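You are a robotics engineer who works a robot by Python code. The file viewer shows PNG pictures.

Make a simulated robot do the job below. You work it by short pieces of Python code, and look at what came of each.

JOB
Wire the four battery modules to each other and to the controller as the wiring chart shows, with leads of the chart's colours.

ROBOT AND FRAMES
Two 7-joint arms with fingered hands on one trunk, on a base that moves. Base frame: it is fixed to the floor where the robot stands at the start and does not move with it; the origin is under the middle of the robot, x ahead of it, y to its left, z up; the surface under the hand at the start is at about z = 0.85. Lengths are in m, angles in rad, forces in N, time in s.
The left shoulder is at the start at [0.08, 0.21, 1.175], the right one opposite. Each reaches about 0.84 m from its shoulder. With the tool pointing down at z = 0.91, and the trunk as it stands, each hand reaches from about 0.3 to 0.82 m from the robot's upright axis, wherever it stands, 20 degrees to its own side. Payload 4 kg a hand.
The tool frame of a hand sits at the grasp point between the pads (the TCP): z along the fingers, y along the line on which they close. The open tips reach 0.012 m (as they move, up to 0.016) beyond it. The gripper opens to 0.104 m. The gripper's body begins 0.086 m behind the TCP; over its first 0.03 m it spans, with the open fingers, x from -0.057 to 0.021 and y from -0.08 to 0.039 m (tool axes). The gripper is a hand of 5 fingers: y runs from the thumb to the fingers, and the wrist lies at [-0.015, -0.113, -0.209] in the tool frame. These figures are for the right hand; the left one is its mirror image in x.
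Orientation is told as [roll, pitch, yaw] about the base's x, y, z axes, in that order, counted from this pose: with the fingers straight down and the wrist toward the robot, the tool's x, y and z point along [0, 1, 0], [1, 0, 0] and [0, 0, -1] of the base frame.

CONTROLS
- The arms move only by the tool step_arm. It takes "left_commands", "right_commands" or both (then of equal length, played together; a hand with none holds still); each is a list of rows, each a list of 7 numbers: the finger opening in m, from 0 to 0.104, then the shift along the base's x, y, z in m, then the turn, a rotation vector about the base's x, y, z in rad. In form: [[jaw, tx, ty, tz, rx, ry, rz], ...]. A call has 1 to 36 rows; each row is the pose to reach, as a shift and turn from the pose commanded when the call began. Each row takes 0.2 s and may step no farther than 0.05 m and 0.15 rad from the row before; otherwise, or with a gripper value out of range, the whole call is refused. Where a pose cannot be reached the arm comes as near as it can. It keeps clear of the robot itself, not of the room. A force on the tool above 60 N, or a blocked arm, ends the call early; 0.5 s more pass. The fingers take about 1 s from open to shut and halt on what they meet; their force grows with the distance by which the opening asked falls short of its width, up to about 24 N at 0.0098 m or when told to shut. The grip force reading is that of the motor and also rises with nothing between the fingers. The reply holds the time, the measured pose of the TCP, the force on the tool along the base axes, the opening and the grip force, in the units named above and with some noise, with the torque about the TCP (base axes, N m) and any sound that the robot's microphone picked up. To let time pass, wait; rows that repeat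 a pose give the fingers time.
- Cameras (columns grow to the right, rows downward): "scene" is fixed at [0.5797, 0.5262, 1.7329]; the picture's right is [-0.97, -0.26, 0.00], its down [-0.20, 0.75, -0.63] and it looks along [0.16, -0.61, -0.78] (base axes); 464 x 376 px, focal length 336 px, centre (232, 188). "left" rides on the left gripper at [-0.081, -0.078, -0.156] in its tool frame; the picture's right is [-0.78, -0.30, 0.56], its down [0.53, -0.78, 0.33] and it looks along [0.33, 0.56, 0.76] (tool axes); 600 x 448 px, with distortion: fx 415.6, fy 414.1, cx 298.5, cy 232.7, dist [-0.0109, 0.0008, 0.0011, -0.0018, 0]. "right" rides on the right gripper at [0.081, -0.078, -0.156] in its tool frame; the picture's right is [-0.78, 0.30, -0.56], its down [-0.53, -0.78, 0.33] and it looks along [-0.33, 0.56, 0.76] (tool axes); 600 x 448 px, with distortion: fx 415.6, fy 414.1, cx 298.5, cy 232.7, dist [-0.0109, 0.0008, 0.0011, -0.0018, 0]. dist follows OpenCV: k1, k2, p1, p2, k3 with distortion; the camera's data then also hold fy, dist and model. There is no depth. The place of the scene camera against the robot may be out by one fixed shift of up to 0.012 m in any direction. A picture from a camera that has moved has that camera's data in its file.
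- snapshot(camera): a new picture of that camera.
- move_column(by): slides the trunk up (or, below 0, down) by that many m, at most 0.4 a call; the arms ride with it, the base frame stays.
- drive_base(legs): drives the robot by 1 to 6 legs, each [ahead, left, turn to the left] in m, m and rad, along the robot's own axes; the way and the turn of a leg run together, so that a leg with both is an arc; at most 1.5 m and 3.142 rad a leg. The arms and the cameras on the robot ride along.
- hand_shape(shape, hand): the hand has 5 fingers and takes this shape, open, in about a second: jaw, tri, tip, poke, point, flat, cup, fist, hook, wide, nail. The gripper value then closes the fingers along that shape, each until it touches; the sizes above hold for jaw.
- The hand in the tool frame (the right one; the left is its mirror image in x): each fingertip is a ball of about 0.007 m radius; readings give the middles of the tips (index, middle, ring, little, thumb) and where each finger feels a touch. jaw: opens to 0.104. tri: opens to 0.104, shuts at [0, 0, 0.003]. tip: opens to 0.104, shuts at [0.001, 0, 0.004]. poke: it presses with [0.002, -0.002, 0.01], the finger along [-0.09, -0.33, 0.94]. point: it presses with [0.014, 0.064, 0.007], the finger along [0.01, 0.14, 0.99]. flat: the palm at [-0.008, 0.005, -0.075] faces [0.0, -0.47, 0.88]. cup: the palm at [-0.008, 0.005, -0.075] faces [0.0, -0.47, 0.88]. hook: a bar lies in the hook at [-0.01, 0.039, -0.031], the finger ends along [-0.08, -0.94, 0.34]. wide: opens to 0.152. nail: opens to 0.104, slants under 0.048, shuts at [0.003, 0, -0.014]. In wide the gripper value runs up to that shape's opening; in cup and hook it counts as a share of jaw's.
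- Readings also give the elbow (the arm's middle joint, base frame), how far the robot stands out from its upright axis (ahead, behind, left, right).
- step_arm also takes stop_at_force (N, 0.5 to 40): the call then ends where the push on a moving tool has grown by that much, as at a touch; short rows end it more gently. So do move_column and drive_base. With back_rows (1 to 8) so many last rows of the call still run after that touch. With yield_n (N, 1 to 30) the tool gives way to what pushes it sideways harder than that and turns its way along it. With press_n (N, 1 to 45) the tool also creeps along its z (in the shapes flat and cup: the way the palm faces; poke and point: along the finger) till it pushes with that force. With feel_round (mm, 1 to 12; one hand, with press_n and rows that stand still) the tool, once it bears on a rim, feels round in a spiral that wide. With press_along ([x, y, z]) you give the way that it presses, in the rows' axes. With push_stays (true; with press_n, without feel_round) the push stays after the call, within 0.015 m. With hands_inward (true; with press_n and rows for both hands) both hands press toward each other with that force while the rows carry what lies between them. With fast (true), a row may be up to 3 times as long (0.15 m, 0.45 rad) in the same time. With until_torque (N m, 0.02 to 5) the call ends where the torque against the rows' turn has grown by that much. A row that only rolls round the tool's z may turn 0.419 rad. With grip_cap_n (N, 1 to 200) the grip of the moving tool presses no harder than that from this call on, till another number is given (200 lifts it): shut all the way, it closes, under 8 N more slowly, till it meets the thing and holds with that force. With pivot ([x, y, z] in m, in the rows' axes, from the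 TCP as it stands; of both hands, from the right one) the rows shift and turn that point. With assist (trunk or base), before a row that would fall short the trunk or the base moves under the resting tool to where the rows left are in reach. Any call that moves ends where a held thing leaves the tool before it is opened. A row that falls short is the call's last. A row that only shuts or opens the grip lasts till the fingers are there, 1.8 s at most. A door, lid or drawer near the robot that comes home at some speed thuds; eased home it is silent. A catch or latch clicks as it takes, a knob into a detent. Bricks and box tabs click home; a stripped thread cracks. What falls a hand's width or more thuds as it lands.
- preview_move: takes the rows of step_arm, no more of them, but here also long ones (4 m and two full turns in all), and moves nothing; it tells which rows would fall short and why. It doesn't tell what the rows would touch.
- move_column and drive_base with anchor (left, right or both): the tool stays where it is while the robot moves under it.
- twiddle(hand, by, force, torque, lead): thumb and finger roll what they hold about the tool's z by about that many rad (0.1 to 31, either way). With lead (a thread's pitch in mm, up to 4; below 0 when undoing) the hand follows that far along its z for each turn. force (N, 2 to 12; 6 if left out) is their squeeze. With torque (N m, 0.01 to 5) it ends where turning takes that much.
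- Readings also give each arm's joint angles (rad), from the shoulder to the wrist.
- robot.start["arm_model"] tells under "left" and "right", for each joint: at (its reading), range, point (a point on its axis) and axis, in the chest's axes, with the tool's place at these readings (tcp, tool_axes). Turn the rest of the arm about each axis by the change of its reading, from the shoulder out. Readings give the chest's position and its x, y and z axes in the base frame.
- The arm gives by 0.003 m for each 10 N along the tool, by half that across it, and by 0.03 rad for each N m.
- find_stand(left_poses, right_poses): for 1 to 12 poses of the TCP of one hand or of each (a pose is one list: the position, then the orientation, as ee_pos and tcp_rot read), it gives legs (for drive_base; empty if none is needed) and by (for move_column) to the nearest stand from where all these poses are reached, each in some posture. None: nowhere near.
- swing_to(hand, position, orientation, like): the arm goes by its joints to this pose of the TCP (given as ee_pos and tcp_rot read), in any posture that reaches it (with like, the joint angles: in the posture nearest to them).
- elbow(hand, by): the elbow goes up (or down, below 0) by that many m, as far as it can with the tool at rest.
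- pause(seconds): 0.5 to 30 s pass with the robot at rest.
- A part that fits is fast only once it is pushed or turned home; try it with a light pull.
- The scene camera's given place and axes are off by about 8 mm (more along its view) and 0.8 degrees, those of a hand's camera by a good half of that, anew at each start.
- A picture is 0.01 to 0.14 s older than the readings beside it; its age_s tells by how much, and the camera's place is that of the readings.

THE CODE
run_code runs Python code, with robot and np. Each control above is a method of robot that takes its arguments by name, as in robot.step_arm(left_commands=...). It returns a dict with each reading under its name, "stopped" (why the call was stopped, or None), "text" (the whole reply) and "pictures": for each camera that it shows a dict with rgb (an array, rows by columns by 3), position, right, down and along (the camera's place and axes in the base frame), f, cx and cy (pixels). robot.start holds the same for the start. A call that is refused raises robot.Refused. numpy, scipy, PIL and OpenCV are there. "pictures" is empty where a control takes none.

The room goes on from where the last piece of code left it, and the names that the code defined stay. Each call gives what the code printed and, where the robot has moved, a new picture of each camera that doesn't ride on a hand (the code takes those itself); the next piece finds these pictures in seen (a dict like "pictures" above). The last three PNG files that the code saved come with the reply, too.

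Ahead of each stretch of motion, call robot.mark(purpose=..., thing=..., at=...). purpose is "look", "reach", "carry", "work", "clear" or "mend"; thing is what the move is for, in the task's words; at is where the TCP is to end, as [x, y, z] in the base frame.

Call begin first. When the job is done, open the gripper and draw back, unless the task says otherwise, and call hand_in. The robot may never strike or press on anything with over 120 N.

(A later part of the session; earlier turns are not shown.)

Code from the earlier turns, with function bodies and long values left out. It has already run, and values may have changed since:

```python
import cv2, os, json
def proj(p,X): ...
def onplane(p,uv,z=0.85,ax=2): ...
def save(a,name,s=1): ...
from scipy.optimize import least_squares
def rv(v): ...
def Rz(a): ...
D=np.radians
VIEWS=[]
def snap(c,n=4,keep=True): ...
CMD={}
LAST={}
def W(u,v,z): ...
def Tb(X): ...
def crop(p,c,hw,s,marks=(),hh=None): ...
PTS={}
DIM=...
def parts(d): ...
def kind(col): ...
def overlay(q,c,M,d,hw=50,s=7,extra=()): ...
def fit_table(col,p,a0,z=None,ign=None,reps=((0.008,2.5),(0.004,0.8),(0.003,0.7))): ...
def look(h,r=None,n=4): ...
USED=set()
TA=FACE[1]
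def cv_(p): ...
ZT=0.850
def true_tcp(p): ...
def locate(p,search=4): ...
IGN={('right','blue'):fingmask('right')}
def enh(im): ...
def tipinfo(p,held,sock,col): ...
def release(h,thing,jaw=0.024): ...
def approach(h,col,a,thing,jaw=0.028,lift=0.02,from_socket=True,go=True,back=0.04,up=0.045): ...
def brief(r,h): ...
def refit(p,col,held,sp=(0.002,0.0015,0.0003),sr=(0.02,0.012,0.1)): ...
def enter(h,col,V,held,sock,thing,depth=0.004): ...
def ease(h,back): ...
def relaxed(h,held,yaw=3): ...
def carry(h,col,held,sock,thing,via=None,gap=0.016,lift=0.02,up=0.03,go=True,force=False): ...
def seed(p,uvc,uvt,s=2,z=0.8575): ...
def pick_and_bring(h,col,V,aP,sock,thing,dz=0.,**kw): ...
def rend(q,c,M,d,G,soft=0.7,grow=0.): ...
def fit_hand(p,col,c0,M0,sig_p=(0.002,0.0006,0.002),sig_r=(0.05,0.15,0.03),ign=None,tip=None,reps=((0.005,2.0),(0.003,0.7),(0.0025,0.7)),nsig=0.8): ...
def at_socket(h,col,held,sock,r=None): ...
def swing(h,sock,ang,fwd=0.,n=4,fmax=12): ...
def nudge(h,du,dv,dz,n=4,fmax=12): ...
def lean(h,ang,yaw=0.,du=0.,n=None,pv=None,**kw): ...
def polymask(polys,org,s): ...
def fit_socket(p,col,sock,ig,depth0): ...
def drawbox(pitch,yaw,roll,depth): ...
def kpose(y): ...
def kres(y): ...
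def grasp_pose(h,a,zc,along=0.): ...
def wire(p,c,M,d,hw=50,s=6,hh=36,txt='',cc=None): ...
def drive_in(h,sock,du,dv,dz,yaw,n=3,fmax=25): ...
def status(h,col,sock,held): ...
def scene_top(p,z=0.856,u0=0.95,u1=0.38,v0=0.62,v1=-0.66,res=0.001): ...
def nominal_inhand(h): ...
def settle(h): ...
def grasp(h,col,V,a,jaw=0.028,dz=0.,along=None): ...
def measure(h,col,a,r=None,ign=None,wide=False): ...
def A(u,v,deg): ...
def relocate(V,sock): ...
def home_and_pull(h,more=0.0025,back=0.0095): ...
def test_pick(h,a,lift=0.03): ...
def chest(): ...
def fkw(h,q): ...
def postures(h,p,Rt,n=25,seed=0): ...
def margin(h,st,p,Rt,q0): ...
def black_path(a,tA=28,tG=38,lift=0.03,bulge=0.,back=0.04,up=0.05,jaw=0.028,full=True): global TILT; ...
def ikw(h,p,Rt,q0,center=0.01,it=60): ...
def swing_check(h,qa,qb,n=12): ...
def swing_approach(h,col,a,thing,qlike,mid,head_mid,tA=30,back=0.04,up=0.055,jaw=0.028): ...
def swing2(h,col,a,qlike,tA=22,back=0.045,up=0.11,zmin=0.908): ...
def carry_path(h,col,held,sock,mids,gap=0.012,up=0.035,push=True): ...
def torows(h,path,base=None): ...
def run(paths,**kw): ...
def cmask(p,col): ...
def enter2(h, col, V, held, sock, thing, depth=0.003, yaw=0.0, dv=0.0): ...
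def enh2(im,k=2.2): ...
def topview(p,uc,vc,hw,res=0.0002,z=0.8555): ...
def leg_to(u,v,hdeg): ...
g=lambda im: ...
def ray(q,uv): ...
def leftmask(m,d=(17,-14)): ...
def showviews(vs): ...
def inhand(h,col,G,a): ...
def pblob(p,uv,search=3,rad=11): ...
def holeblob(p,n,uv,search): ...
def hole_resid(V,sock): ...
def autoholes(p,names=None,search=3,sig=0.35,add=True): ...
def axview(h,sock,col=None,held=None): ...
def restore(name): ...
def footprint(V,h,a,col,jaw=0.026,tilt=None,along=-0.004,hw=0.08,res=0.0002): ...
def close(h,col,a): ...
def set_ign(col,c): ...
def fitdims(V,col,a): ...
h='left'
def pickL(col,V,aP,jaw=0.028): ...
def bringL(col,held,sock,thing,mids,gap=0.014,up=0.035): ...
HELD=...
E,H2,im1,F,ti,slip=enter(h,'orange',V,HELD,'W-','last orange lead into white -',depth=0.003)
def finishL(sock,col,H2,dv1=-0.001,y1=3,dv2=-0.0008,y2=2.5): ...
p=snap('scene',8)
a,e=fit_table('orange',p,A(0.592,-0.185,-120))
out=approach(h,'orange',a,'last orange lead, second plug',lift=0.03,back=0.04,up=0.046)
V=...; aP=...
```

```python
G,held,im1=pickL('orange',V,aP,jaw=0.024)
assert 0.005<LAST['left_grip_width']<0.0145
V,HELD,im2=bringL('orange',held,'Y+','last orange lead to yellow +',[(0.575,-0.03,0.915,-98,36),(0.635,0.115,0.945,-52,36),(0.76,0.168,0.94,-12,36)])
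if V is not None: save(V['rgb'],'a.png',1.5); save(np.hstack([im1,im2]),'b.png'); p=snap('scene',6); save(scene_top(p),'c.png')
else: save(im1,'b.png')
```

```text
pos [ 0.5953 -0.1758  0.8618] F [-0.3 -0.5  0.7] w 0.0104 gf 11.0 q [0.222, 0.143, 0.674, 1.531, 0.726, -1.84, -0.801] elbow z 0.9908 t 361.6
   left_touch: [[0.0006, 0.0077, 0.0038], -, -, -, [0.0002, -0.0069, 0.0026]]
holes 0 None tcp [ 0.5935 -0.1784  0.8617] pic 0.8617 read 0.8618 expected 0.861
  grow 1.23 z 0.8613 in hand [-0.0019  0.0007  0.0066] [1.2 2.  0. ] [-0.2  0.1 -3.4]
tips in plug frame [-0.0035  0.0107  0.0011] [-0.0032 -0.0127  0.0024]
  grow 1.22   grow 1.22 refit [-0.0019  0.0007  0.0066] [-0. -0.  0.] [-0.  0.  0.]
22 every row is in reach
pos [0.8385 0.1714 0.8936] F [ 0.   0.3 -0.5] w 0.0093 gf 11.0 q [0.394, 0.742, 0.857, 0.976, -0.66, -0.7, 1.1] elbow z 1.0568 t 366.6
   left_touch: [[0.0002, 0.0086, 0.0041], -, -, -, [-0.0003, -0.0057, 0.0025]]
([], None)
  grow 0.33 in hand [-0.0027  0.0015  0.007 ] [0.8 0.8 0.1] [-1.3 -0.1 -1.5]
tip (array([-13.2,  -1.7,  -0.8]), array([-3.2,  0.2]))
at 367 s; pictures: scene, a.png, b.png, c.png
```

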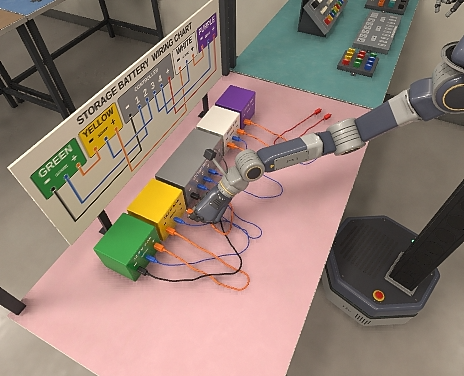

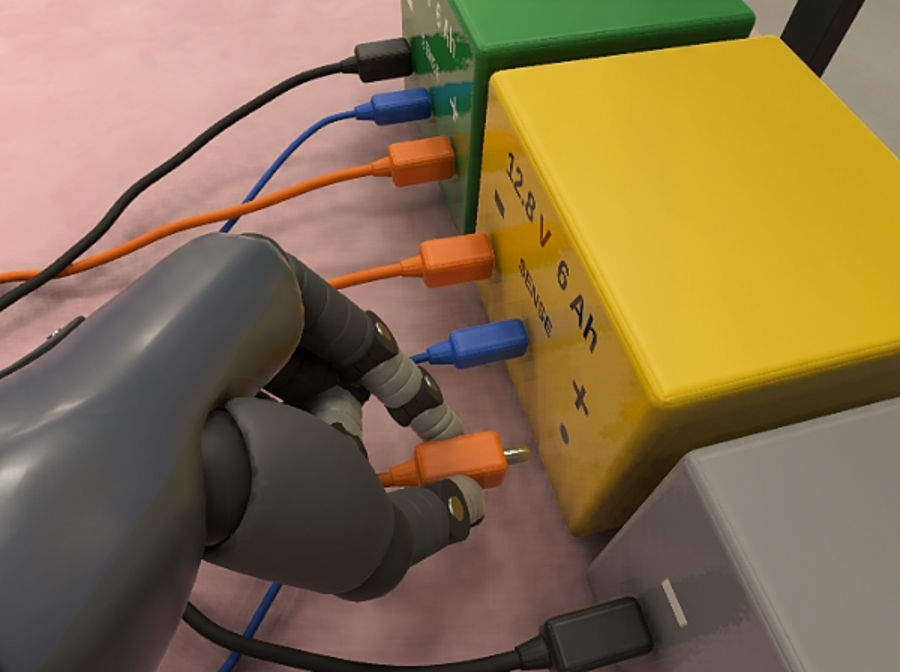

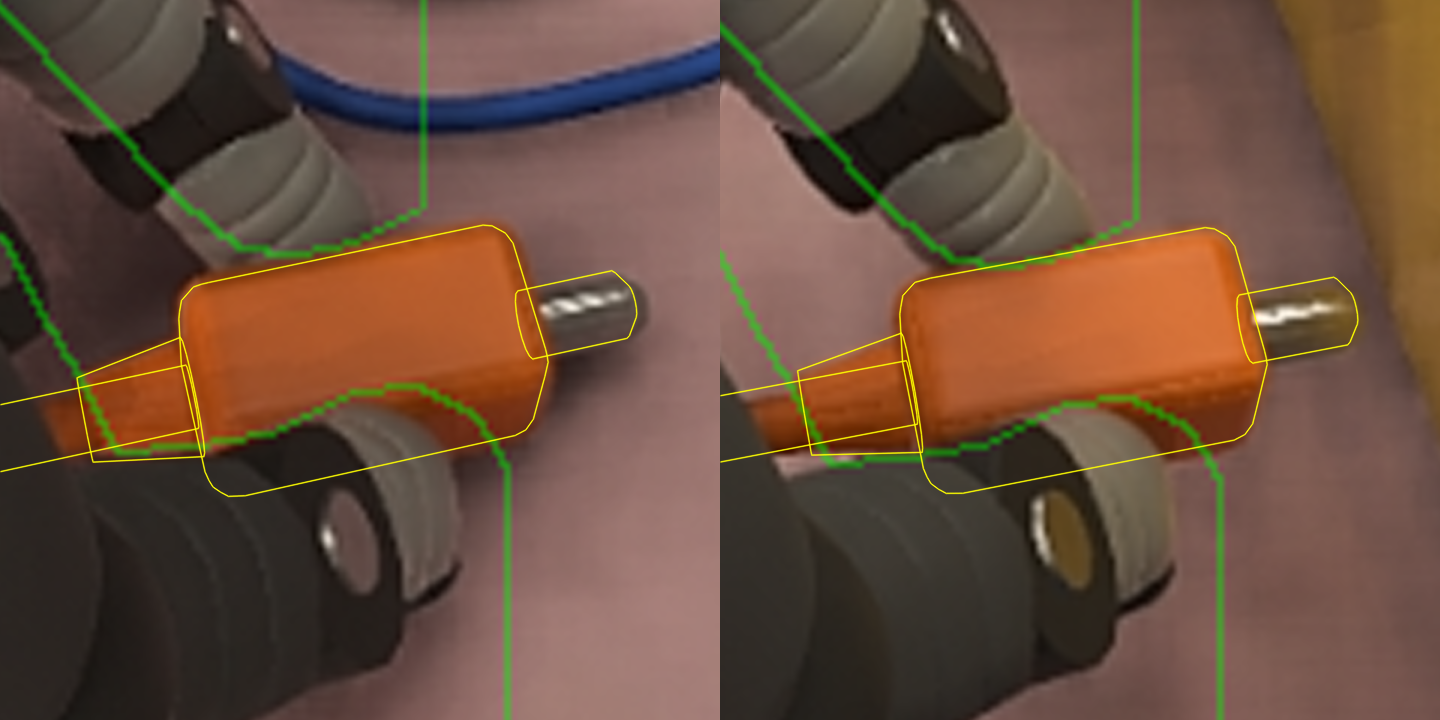

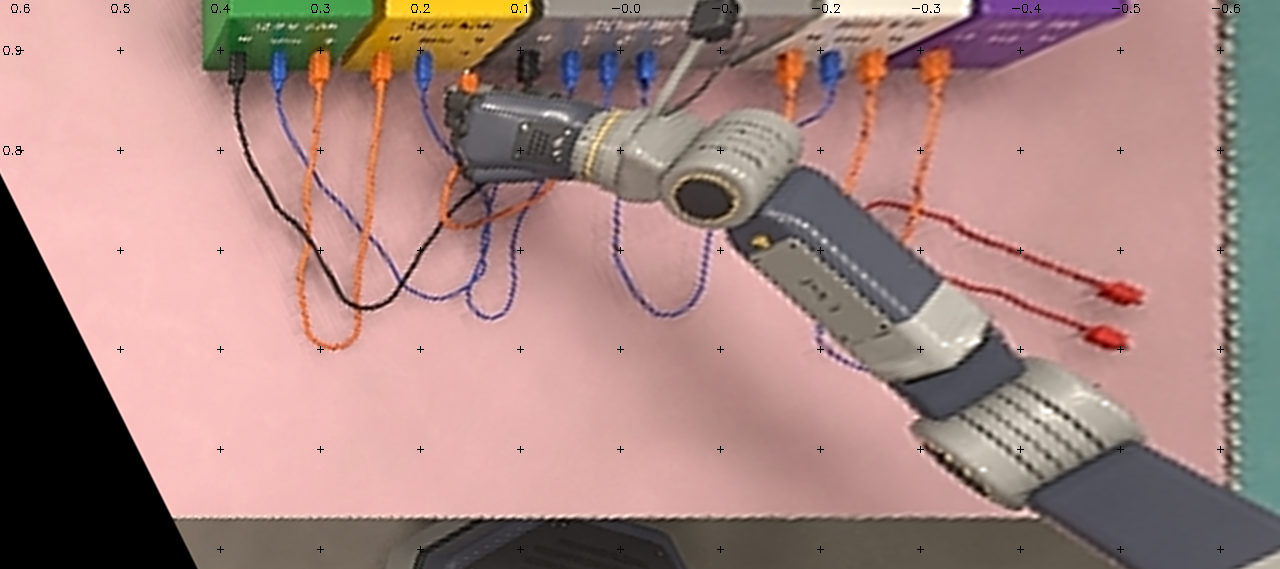

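```python
relocate(V,'Y+'); print(tipinfo(V,HELD,'Y+','orange'), Tb(true_tcp(V)[0]), Tb(CMD[h][0]))
E,H2,im1,F,ti,slip=enter(h,'orange',V,HELD,'Y+','last orange lead into yellow +',depth=0.003)
save(axview(h,'Y+','orange',H2),'a.png',0.8); print(F,slip)
```

```text
target hole [-0.8 -1.1] 0.42 43
view offset [ 0.1 -0.9 -0.2 -0.   0.  -0.1] left [0.1 0.1]
(array([-13. ,  -2.3,  -0.9]), array([-3.2,  0.2])) [0.8385 0.17   0.8927] [0.8383 0.1718 0.8938]
pos [0.8535 0.1723 0.8944] F [-1.   1.1  0.2] w 0.0099 gf 11.4 q [0.393, 0.787, 0.845, 0.887, -0.85, -0.677, 1.293] elbow z 1.0653 t 368.0
   left_touch: [[-0.0008, 0.0082, 0.0035], -, -, -, [0.0008, -0.0065, 0.0031]]
  grow 1.09 in hand [-0.002   0.001   0.0065] [-0.8 -0.6  0. ] [-0.4  0.2  2.4]
tip (array([1.9, 2.1, 0.8]), array([ 2.4, -0.2]))
  grow 1.09 in hand [-0.002   0.001   0.0065] [-0. -0.  0.] [-0.4  0.2  0.1]
holes 0 tip (array([1.9, 2.1, 0.7]), array([ 2.5, -0.4]))
tips [-0.0006, 0.0116, 0.0036] [0.0011, -0.0124, 0.0032] torque [-0.0275  0.0352  0.    ]
[-1.0421  1.1153  0.2   ] -0.0007534518433829747
at 368 s; pictures: scene, a.png
```

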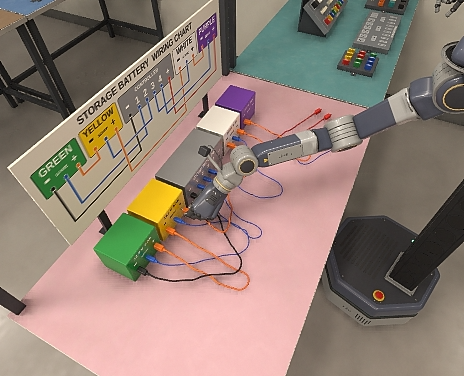

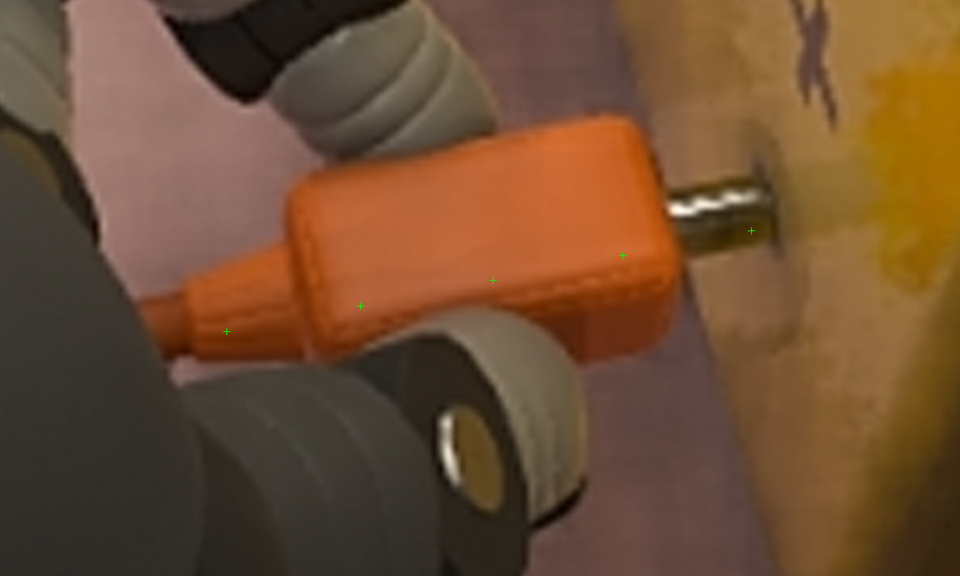

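```python
ok=finishL('Y+','orange',H2,dv1=-0.0005,y1=2.5,dv2=-0.0005,y2=2.0)
```

```text
pos [0.8585 0.1725 0.8954] F [-5.2  0.2  1.5] w 0.0082 gf 24.1 q [0.398, 0.813, 0.834, 0.84, -0.946, -0.691, 1.407] elbow z 1.0701 t 369.1
   left_touch: [[0.0002, 0.0095, 0.0044], -, -, -, [0.0018, -0.0061, 0.0037]]
  grow 0.25 in hand [-0.0008  0.0016  0.0056] [-1.6  0.5  0. ] [-0.6 -0.1 -6.6]
holes 0 tip (array([3.9, 1.8, 1.8]), array([-1.6, -0.4]))
tips [-0.0006, 0.0116, 0.0036] [0.0038, -0.0092, 0.002] torque [0.0195 0.055  0.    ]
pos [0.8608 0.1731 0.8959] F [-11.2   0.5   2.3] w 0.0083 gf 24.4 q [0.405, 0.838, 0.82, 0.792, -1.028, -0.71, 1.513] elbow z 1.0722 t 370.0
   left_touch: [[-0.0003, 0.0092, 0.0036], -, -, -, [0.0024, -0.0052, 0.0019]]
  grow 0.19 in hand [0.0003 0.0019 0.0048] [-3.   0.8  0. ] [ -0.3  -0.3 -10.2]
holes 0 tip (array([5.5, 2.8, 1.5]), array([-2.9, -0.4]))
tips [-0.0007, 0.0132, 0.0048] [0.0034, -0.0104, 0.0019] torque [-0.0118  0.0078  0.04  ]
NOT SEATED
at 370 s; pictures: scene, a.png
```

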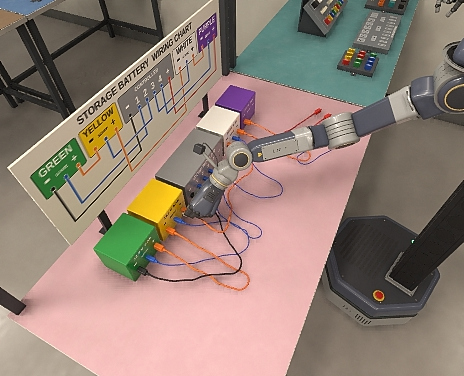

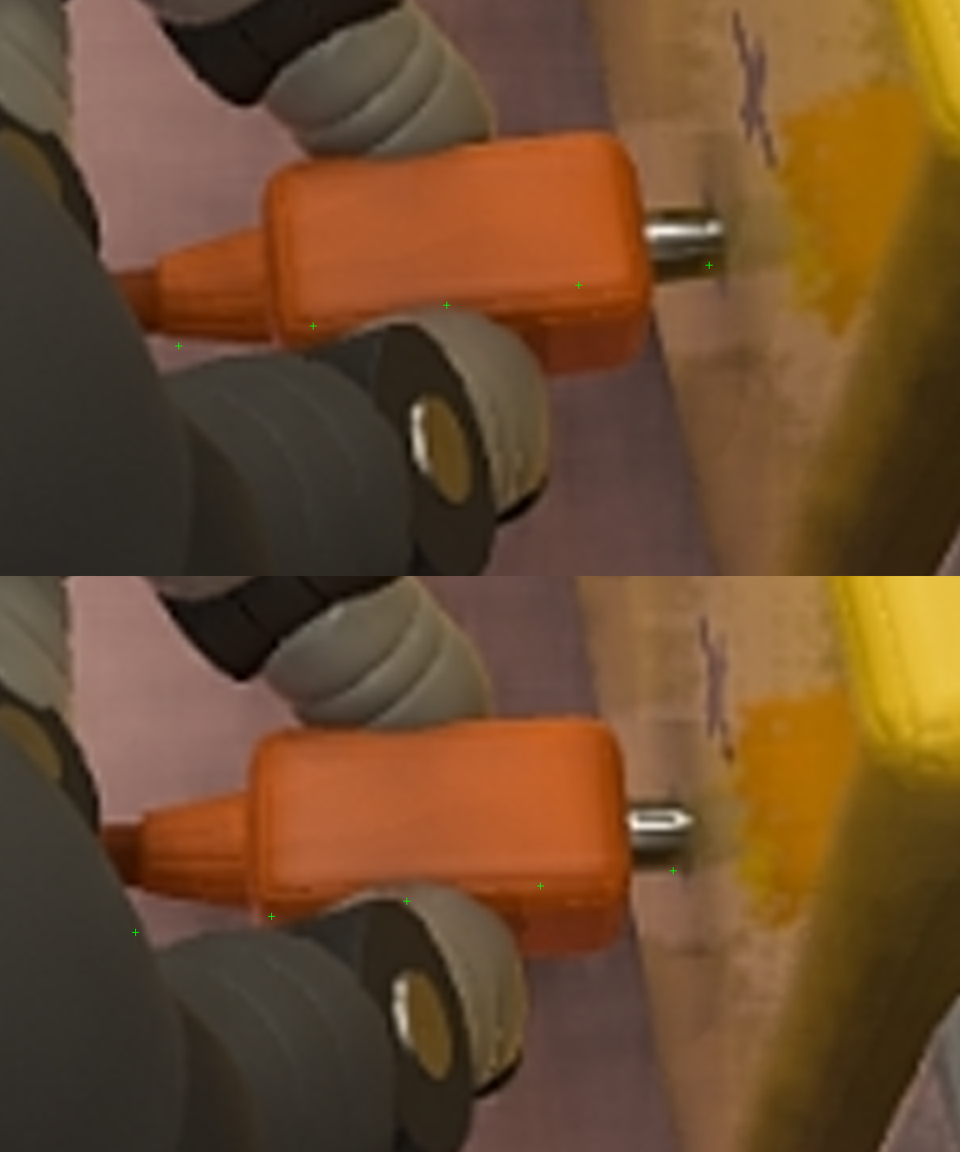

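```python
p0,Ra=CMD[h]
r=run({h:[(p0+W(0.001,-0.0013,-0.0003),Rz(D(1))@Ra,0),(p0+W(0.003,-0.002,-0.0005),Rz(D(2))@Ra,0),(p0+W(0.005,-0.0022,-0.0005),Rz(D(2.5))@Ra,0)]},stop_at_force=25); brief(r,h)
if 'snap' in r['text']:
    r=home_and_pull(h,back=0.013); USED.add('Y+')
save(axview(h,'Y+','orange',H2),'a.png',0.8)
```

```text
pos [0.8658 0.1718 0.8954] F [-14.    0.4   2.2] w 0.0083 gf 23.9 q [0.408, 0.857, 0.799, 0.742, -1.11, -0.737, 1.63] elbow z 1.0834 t 371.1
   left_touch: [[0.0001, 0.0091, 0.0041], -, -, -, [0.0022, -0.0049, 0.002]]
   heard: snap
pos [0.863  0.1712 0.8942] F [-0.3  1.4  1.3] w 0.0072 gf 24.1 q [0.389, 0.831, 0.812, 0.794, -1.07, -0.73, 1.597] elbow z 1.075 t 372.3
   left_touch: [[-0.0002, 0.0092, 0.0031], -, -, -, [0.0, -0.006, 0.0029]]
  grow 3.12 in hand [-0.0102  0.0002  0.0125] [10.2 -0.4  0. ] [  3.1   0.1 -12.7]
holes 0 tip (array([20.1, -0.1, -0.1]), array([-3. , -0.6]))
tips [-0.0004, 0.0133, 0.0035] [0.0005, -0.0104, 0.0022] torque [ 0.0569 -0.0293 -0.06  ]
at 372 s; pictures: scene, a.png
```

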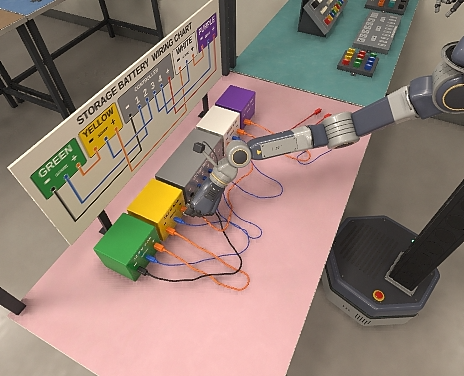

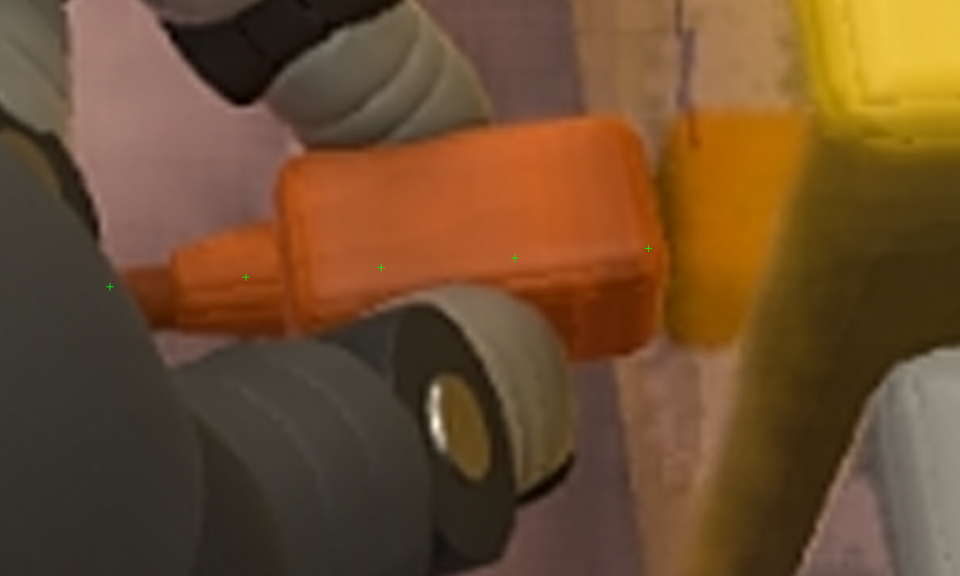

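```python
VB=[v for v in VIEWS if v['cam']=='left' and 'tp' in v and np.linalg.norm(Tb(v['tp'])[:2]-[0.5398,-0.2804])<0.006][-1]
def seedpx(V,c,t,z):
    q=cv_(V); c=onplane(q,np.array(c)/1.5,z); t=onplane(q,np.array(t)/1.5,z); return np.r_[c[:2],np.arctan2(t[1]-c[1],t[0]-c[0])]
BD1,e1=fit_table('blue',VB,seedpx(VB,(651,280),(683,256),0.8555)); BD2,e2=fit_table('blue',VB,seedpx(VB,(580,230),(612,206),0.8555))
RD1,e3=fit_table('red',VB,seedpx(VB,(442,156),(470,137),0.857)); RD2,e4=fit_table('red',VB,seedpx(VB,(380,122),(408,105),0.857))
for a,e in ((BD1,e1),(BD2,e2),(RD1,e3),(RD2,e4)): print(Tb(np.r_[a[:2],0]),np.degrees(a[2]-TA).round(1),round(e,3))
release(h,'last orange lead in yellow +',0.024); TILT=D(31)
out=approach(h,'blue',BD1,'last blue lead, first plug',lift=0.07,back=0.04,up=0.045)
if out: V,aP=out; save(footprint(V,h,aP,'blue',along=-0.002),'b.png'); print(Tb(LAST['left_elbow']))
```

```text
[ 0.4839 -0.4273  0.    ] -117.8 0.071
[ 0.5243 -0.4489  0.    ] -117.9 0.063
[ 0.6091 -0.4764  0.    ] -114.5 0.075
[ 0.6525 -0.4915  0.    ] -113.8 0.085
24 every row is in reach
pos [ 0.5038 -0.3906  0.9057] F [ 0.4 -0.  -0.4] w 0.0259 gf 0.1 q [-0.555, -0.37, 0.316, 2.093, 0.552, -1.086, 0.188] elbow z 1.0126 t 379.1
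holes 0 None
plug [ 0.4838 -0.429 ] -117.87966331383517 moved [-0.4 -1.6 -0.1] err 0.111
[ 0.2198 -0.0794  1.0126]
at 379 s; pictures: scene, a.png, b.png
```

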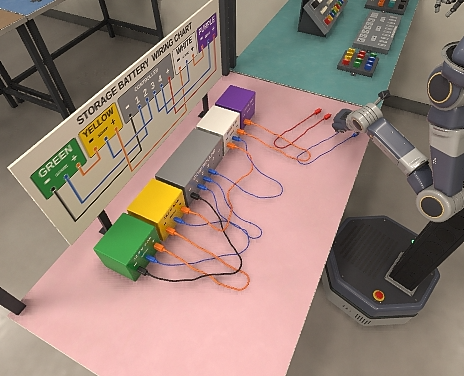

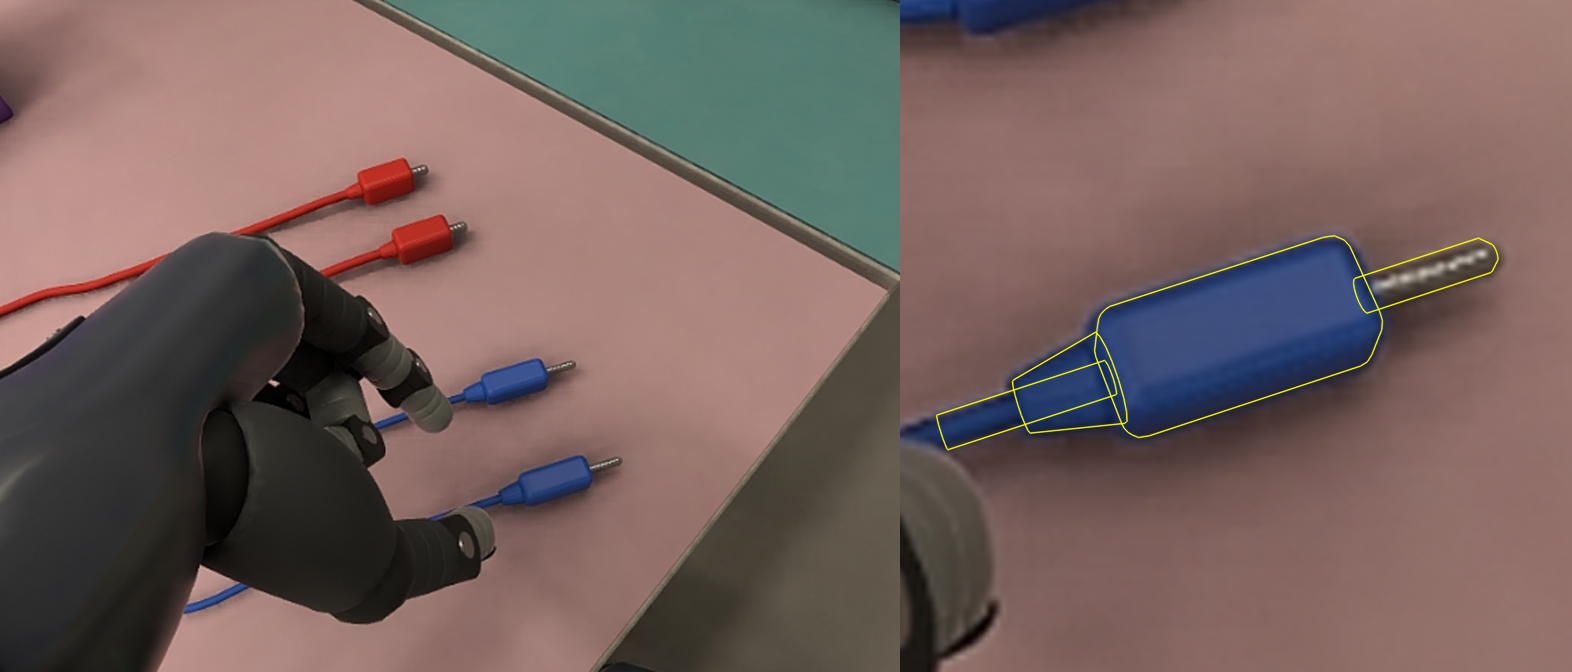

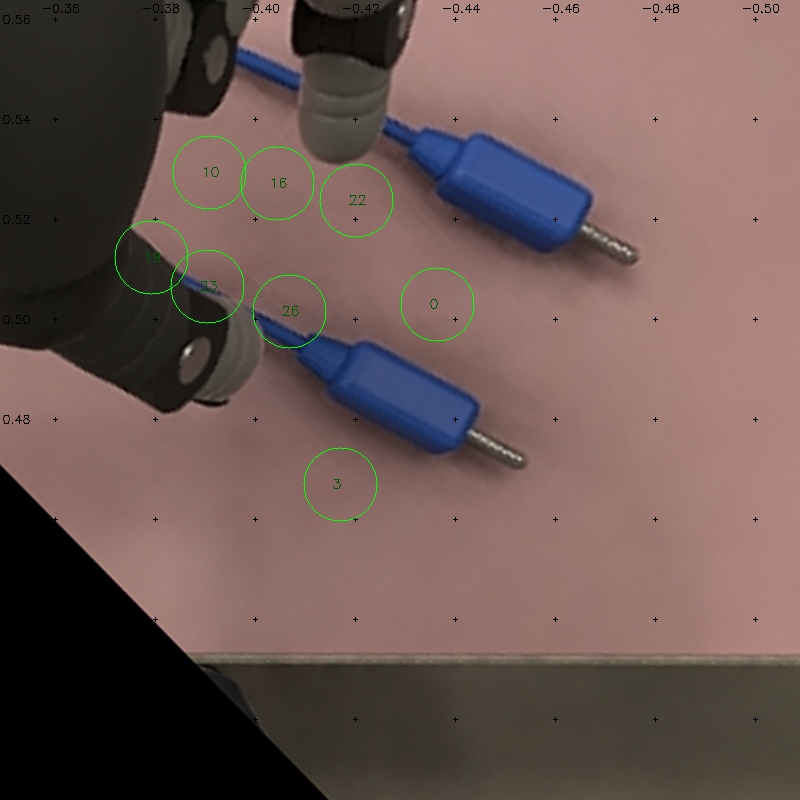

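```python
G,held,im1=pickL('blue',V,aP,jaw=0.026)
assert 0.003<LAST['left_grip_width']<0.012
V,HELD,im2=bringL('blue',held,'C4','last blue lead to controller 4',[(0.53,-0.27,0.925,-100,31),(0.635,-0.11,0.955,-55,31),(0.76,-0.048,0.945,-12,31)],gap=0.016)
if V is not None: save(V['rgb'],'a.png',1.5); save(np.hstack([im1,im2]),'b.png'); p=snap('scene',6); save(scene_top(p),'c.png')
else: save(im1,'b.png')
```

```text
pos [ 0.4863 -0.4253  0.8626] F [ 0.3 -1.1  2.8] w 0.0055 gf 23.5 q [-0.583, -0.374, 0.162, 1.957, 0.428, -0.885, 0.288] elbow z 1.0148 t 381.9
   left_touch: [[0.0004, 0.0078, 0.0052], -, -, -, [-0.0003, -0.0048, 0.0034]]
holes 0 None tcp [ 0.4861 -0.4262  0.8613] pic 0.8613 read 0.8626 expected 0.861
  grow -2.21 z 0.8614 in hand [-0.001   0.0038  0.0073] [ 1.1  4.3 -0.1] [ 1.7 -1.2 -5.7]
tips in plug frame [-0.0024  0.0076  0.0025] [-0.0015 -0.0129  0.0046]
  grow 0.59   grow -2.12 refit [-0.0009  0.0037  0.0073] [ 1.6  1.8 -0. ] [ 0.  -0.1 -2.7]
23 every row is in reach
pos [ 0.8315 -0.0402  0.8963] F [-0.2  0.2  0.2] w 0.0049 gf 10.8 q [-0.152, 0.569, 0.777, 1.265, -0.878, -1.114, 1.592] elbow z 1.0275 t 387.0
   left_touch: [[-0.0011, 0.0067, 0.0035], -, -, -, [-0.0015, -0.0052, 0.0032]]
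([('C+', [-0.1, 0.0])], array([-1.3,  0.4, -0.3,  0. ,  0.1, -0.1]))
  grow -2.89 in hand [-0.0018  0.0038  0.0079] [ 1.1  0.1 -0.1] [ 1.5 -1.3  1.6]
tip (array([-16. ,  -2.7,  -0.2]), array([-1.8,  1.5]))
at 387 s; pictures: scene, a.png, b.png, c.png
```

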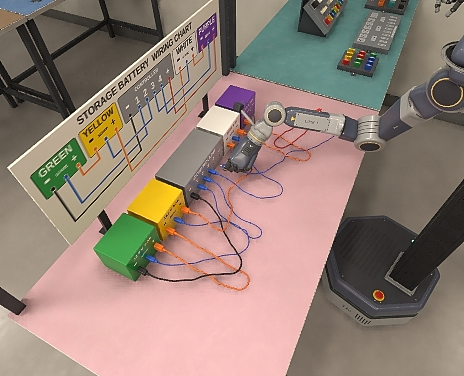

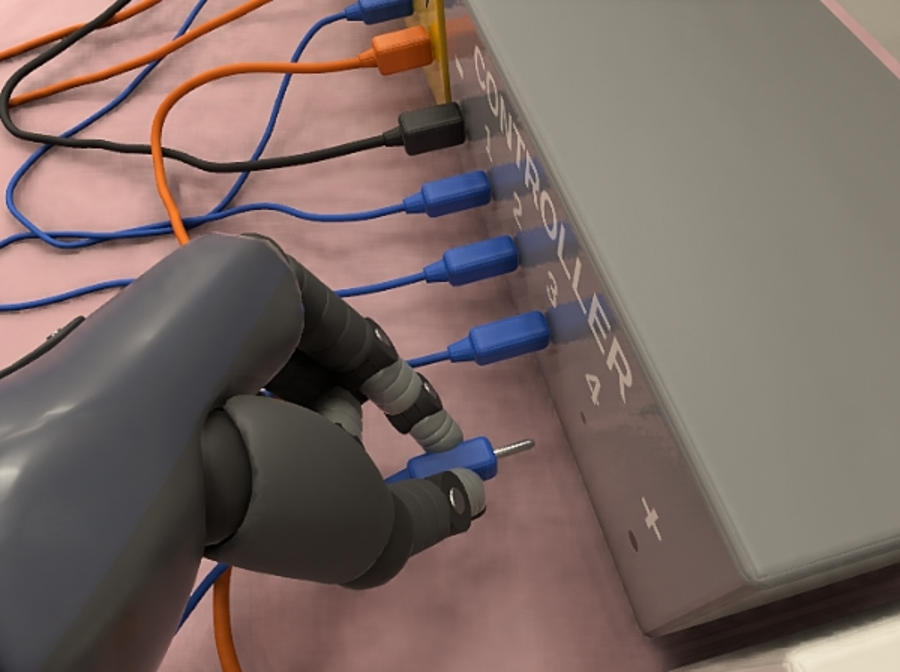

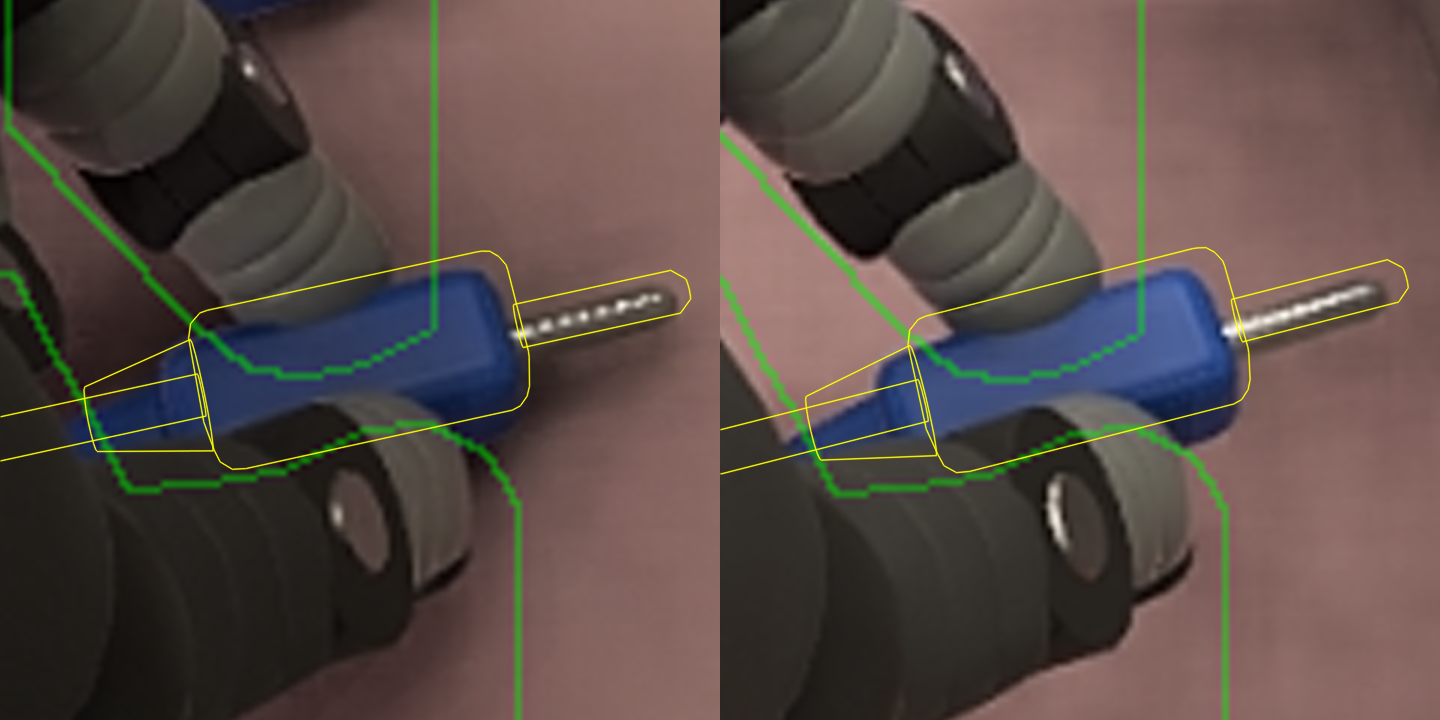

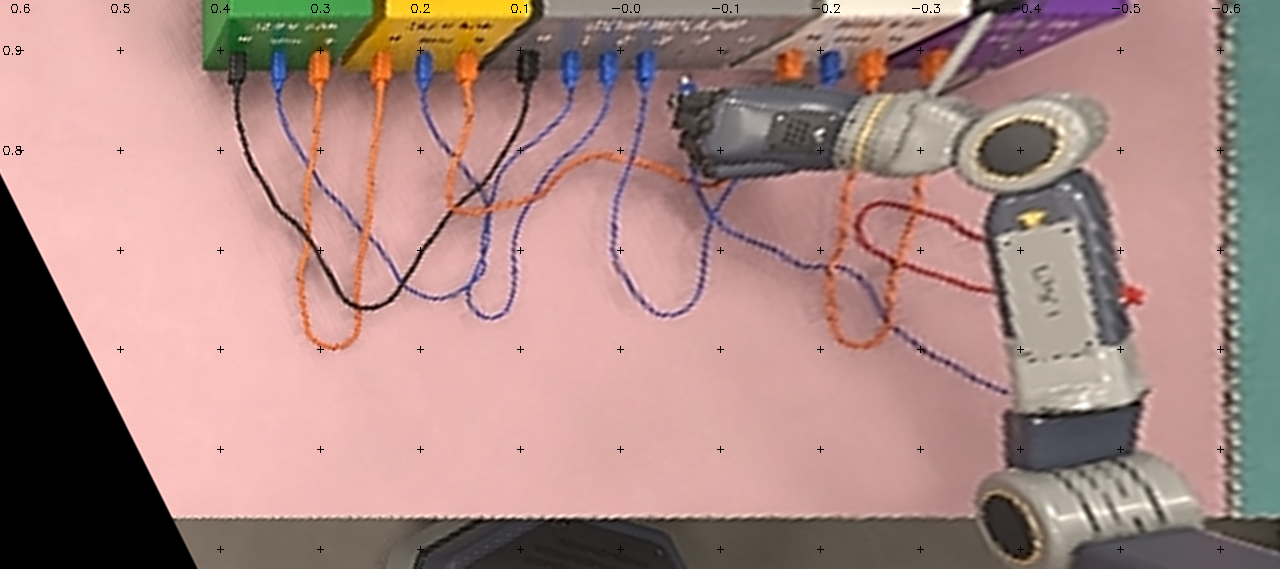

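```python
def automask(p):
    a=cv2.GaussianBlur(p['rgb'],(0,0),0.6).astype(float); R_,G_,B_=a[...,0],a[...,1],a[...,2]
    f=((R_-G_<0.15*R_+2)&(B_-R_<4)).astype(np.uint8)
    f=cv2.morphologyEx(f,cv2.MORPH_OPEN,np.ones((5,5),np.uint8))
    f[:,335:]=0
    return cv2.dilate(f,cv2.getStructuringElement(cv2.MORPH_ELLIPSE,(7,7)))>0
def refitG(G,col,z,a):
    d=DIM[kind(col)]; tp,tR=true_tcp(G); tp[2]=z
    c=tR.T@(np.r_[a[:2],ZT+d['H']/2]-tp); M=tR.T@Rz(a[2]); ig=automask(G)
    for i in range(2): c,M,x,q=fit_hand(G,col,c,M,sig_p=(0.003,0.003,0.00003),sig_r=(0.003,0.003,0.15),ign=ig)
    t=G['tips']; print('in hand',c,'tips in plug frame',M.T@(t[0]-c),M.T@(t[4]-c)); return (c,M),overlay(q,c,M,d,60,6)
held,im1=refitG(G,'blue',0.8614,aP)
IGN[('left','blue')]=automask(V)
HELD,q=refit(V,'blue',held,sr=(0.01,0.006,0.1)); im2=overlay(q,*HELD,DIM['blue'],60,6); save(np.hstack([im1,im2]),'b.png')
relocate(V,'C4'); print(tipinfo(V,HELD,'C4','blue'))
save(enh(crop(V,proj(cv_(V),PTS['C4']),20,10,marks=[proj(cv_(V),PTS['C4'])])),'a.png')
```

```text
grow 0.65   grow 0.64 in hand [0.0007 0.0019 0.0063] tips in plug frame [-0.0002  0.0096  0.0026] [-0.0004 -0.011   0.0041]
  grow 0.55 in hand [0.0002 0.0015 0.0067] [ 0.7 -0.4  0. ] [0.1 0.  3.4]
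target hole [ 0.  -0.1] 0.2 15
view offset [-1.3  0.4 -0.4  0.   0.1 -0. ] left [-0.   0.1]
(array([-18.3,  -2.7,  -1.3]), array([ 3.2, -1.2]))
at 387 s; pictures: b.png, a.png
```

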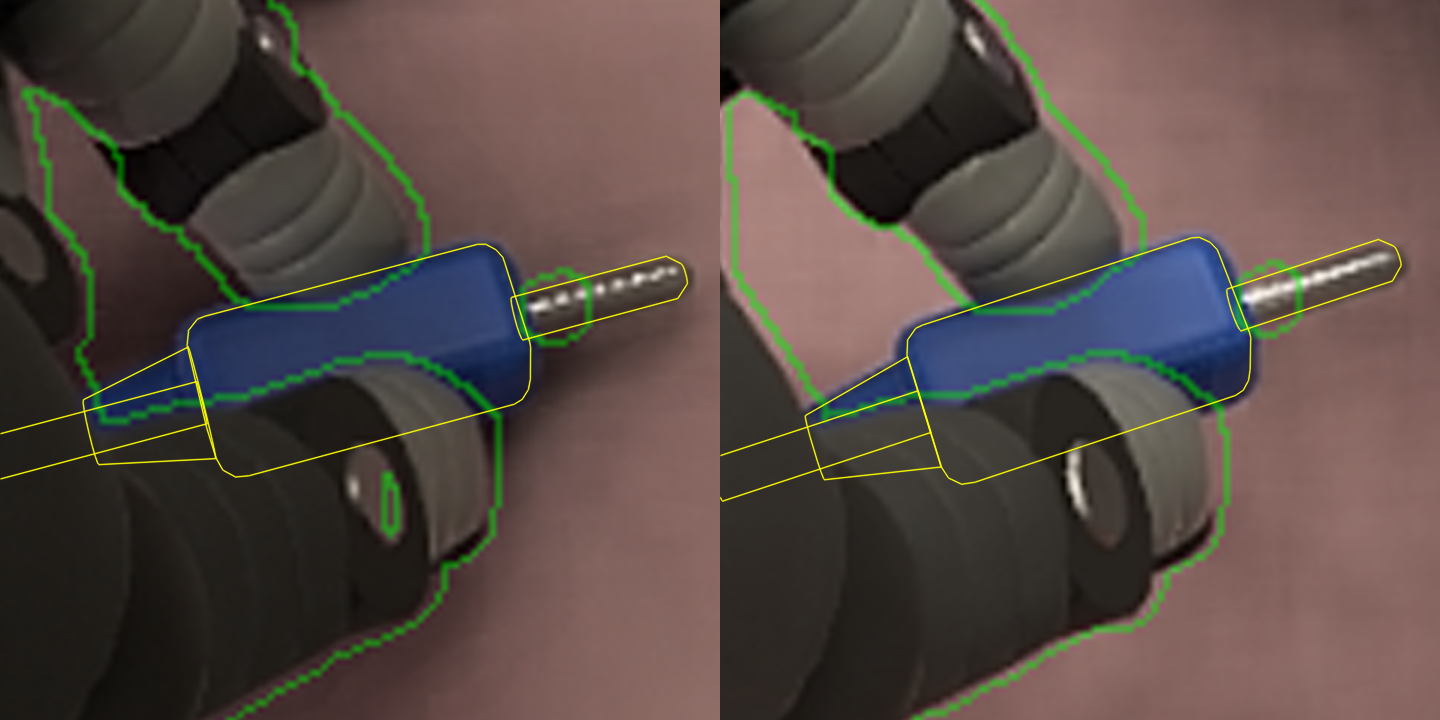

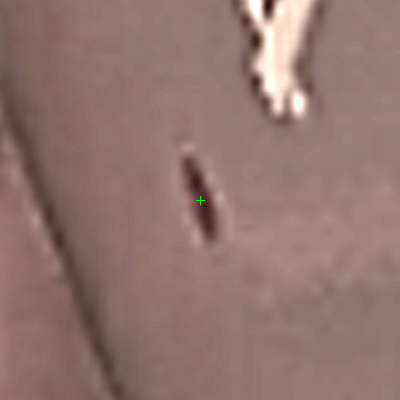

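```python
E,H2,im1,F,ti,slip=enter(h,'blue',V,HELD,'C4','last blue lead into controller 4',depth=0.004)
save(axview(h,'C4','blue',H2),'a.png',0.8); print(F,slip)
```

```text
pos [ 0.8541 -0.0369  0.8964] F [-1.9 -0.2 -0.4] w 0.0049 gf 15.8 q [-0.099, 0.604, 0.752, 1.19, -0.89, -1.035, 1.564] elbow z 1.0329 t 388.9
   left_touch: [[-0.0011, 0.0067, 0.0043], -, -, -, [0.0002, -0.004, 0.0034]]
  grow 0.61 in hand [0.0003 0.0013 0.0066] [-0.2 -0.2  0. ] [ 0.2  0.1 -0.6]
tip (array([ 4.6,  2.5, -0.5]), array([-0.3, -0.2]))
  grow 0.62 in hand [0.0003 0.0013 0.0065] [-0. -0.  0.] [0.2 0.1 0. ]
holes 1 tip (array([ 3.3,  0.8, -0.9]), array([-0.3, -0.3]))
tips [-0.0011, 0.0114, 0.0038] [-0.0002, -0.0106, 0.0033] torque [0.0392 0.0079 0.01  ]
[-1.9019 -0.1811 -0.4   ] -0.00022668586750274075
at 389 s; pictures: scene, a.png
```

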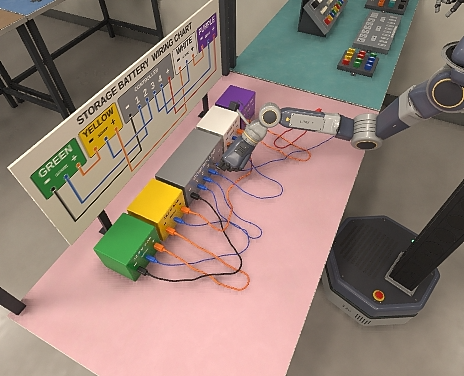

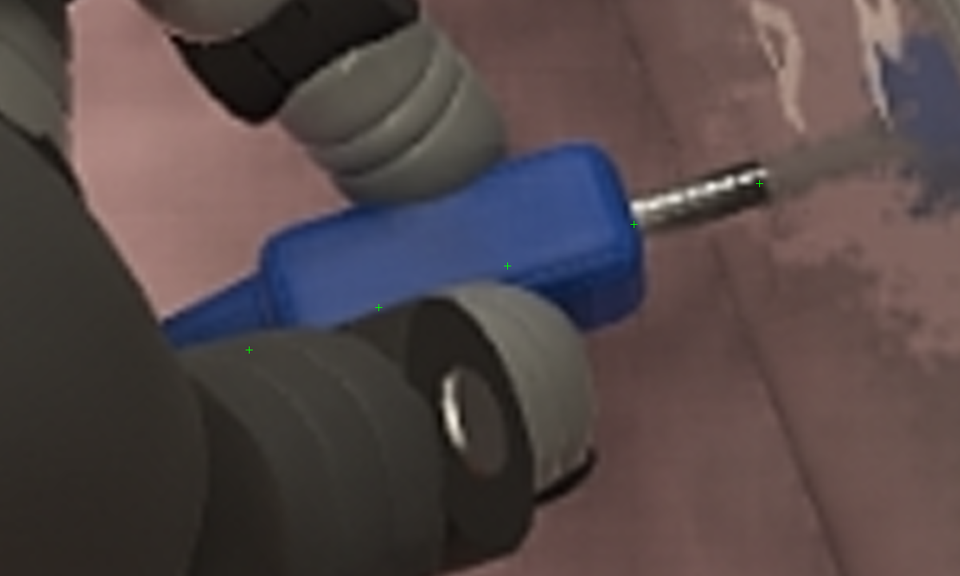

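```python
def pushL(sock,total=0.0205,back=0.0125):
    h='left'; p0,Ra=CMD[h]; n=7
    r=run({h:[(p0+W(total,-0.001,0)*(i+1)/n,Rz(D(2)*(i+1)/n)@Ra,0) for i in range(n)]},stop_at_force=24); brief(r,h); ok=False
    if 'snap' in r['text']: r=ease(h,back); USED.add(sock); ok=True
    print('SEATED' if ok else 'NOT SEATED'); return ok
ok=pushL('C4'); save(axview(h,'C4'),'a.png',0.8)
```

```text
pos [ 0.8679 -0.0358  0.8969] F [-15.9  -2.1   3.7] w 0.0045 gf 23.8 q [-0.061, 0.674, 0.733, 1.08, -0.965, -1.037, 1.637] elbow z 1.045 t 390.6
   left_touch: [[-0.0005, 0.0072, 0.0038], -, -, -, [0.0031, -0.0055, 0.003]]
   heard: snap
pos [ 0.8623 -0.0361  0.8959] F [-1.7  0.6 -0.1] w 0.0045 gf 12.4 q [-0.084, 0.639, 0.74, 1.136, -0.937, -1.04, 1.621] elbow z 1.0386 t 391.7
   left_touch: [[-0.0048, 0.0068, 0.0056], -, -, -, [-0.0012, -0.0049, 0.003]]
SEATED
tips [-0.0051, 0.0108, 0.0045] [-0.0024, -0.0098, 0.0033] torque [-0.0236  0.0156  0.01  ]
at 392 s; pictures: scene, a.png
```

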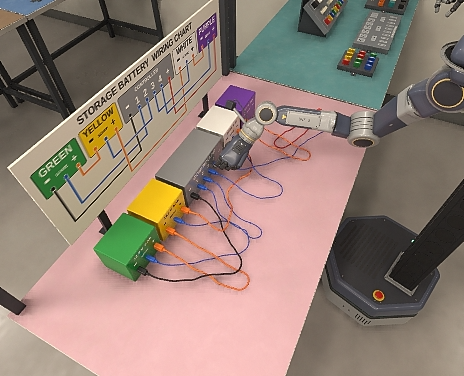

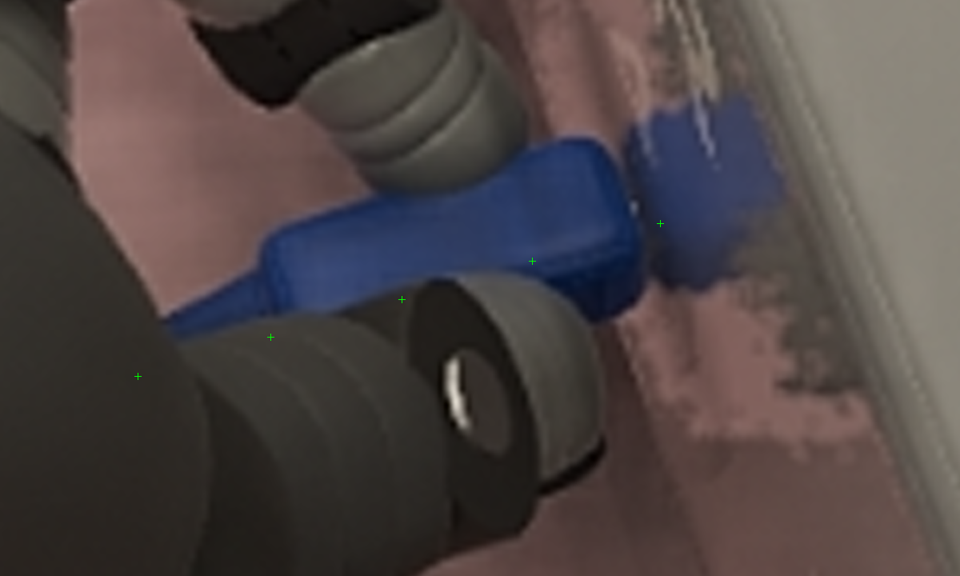

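```python
release(h,'last blue lead in controller 4',0.023)
E=look(h,None,6); print(locate(E))
def seatfit(E,sock,col,ign=None,rear=False):
    d=DIM[kind(col)]; q=cv_(E); cm=cmask(E,col); x=np.zeros(4); c0=PTS[sock]-W(d['L']/2+0.0005,0,0)
    # keep to the near side of the face, so that the mirror image is left out
    pose=lambda y:(c0+W(y[0],y[1],0),Rz(TA+y[2])@rv(np.array([y[3],0,0])))
    for pad,soft in ((0.003,1.2),(0.0025,0.7)):
        c,M=pose(x); ps=np.vstack(parts(d)[:2]); ps=ps+np.sign(ps)*pad; ps[:,0]=np.minimum(ps[:,0],d['L']/2-0.003)
        m=np.zeros(cm.shape,np.uint8); cv2.fillConvexPoly(m,cv2.convexHull(proj(q,c+ps@M.T).astype(np.int32)),1); w=m>0
        if ign is not None: w&=~ign
        yy,xx=np.nonzero(w); Gd=np.c_[xx,yy].astype(float)
        s=least_squares(lambda y:np.r_[rend(q,*pose(y),d,Gd,soft,0.7)-cm[w],y[3]*2],x,x_scale=[.001,.001,.05,.2],max_nfev=20); x=s.x
    return np.round([x[0]*1000,x[1]*1000,np.degrees(x[2]),np.degrees(x[3])],1),overlay(q,*pose(x),d,45,5)
ims=[]
for s_ in ('C4','C3','C2'):
    o,im=seatfit(E,s_,'blue',automask(E) if s_=='C4' else None); print(s_,o); ims.append(im)
save(np.hstack(ims),'b.png'); save(enh(crop(E,(335,245),100,5)),'a.png')
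```

```text
([], None)
C4 [-0.3  0.7  1.   5. ]
C3 [16.7  1.  -1.5 28.9]
C2 [ 4.4  0.3 -3.7 21.2]
at 393 s; pictures: scene, b.png, a.png
```

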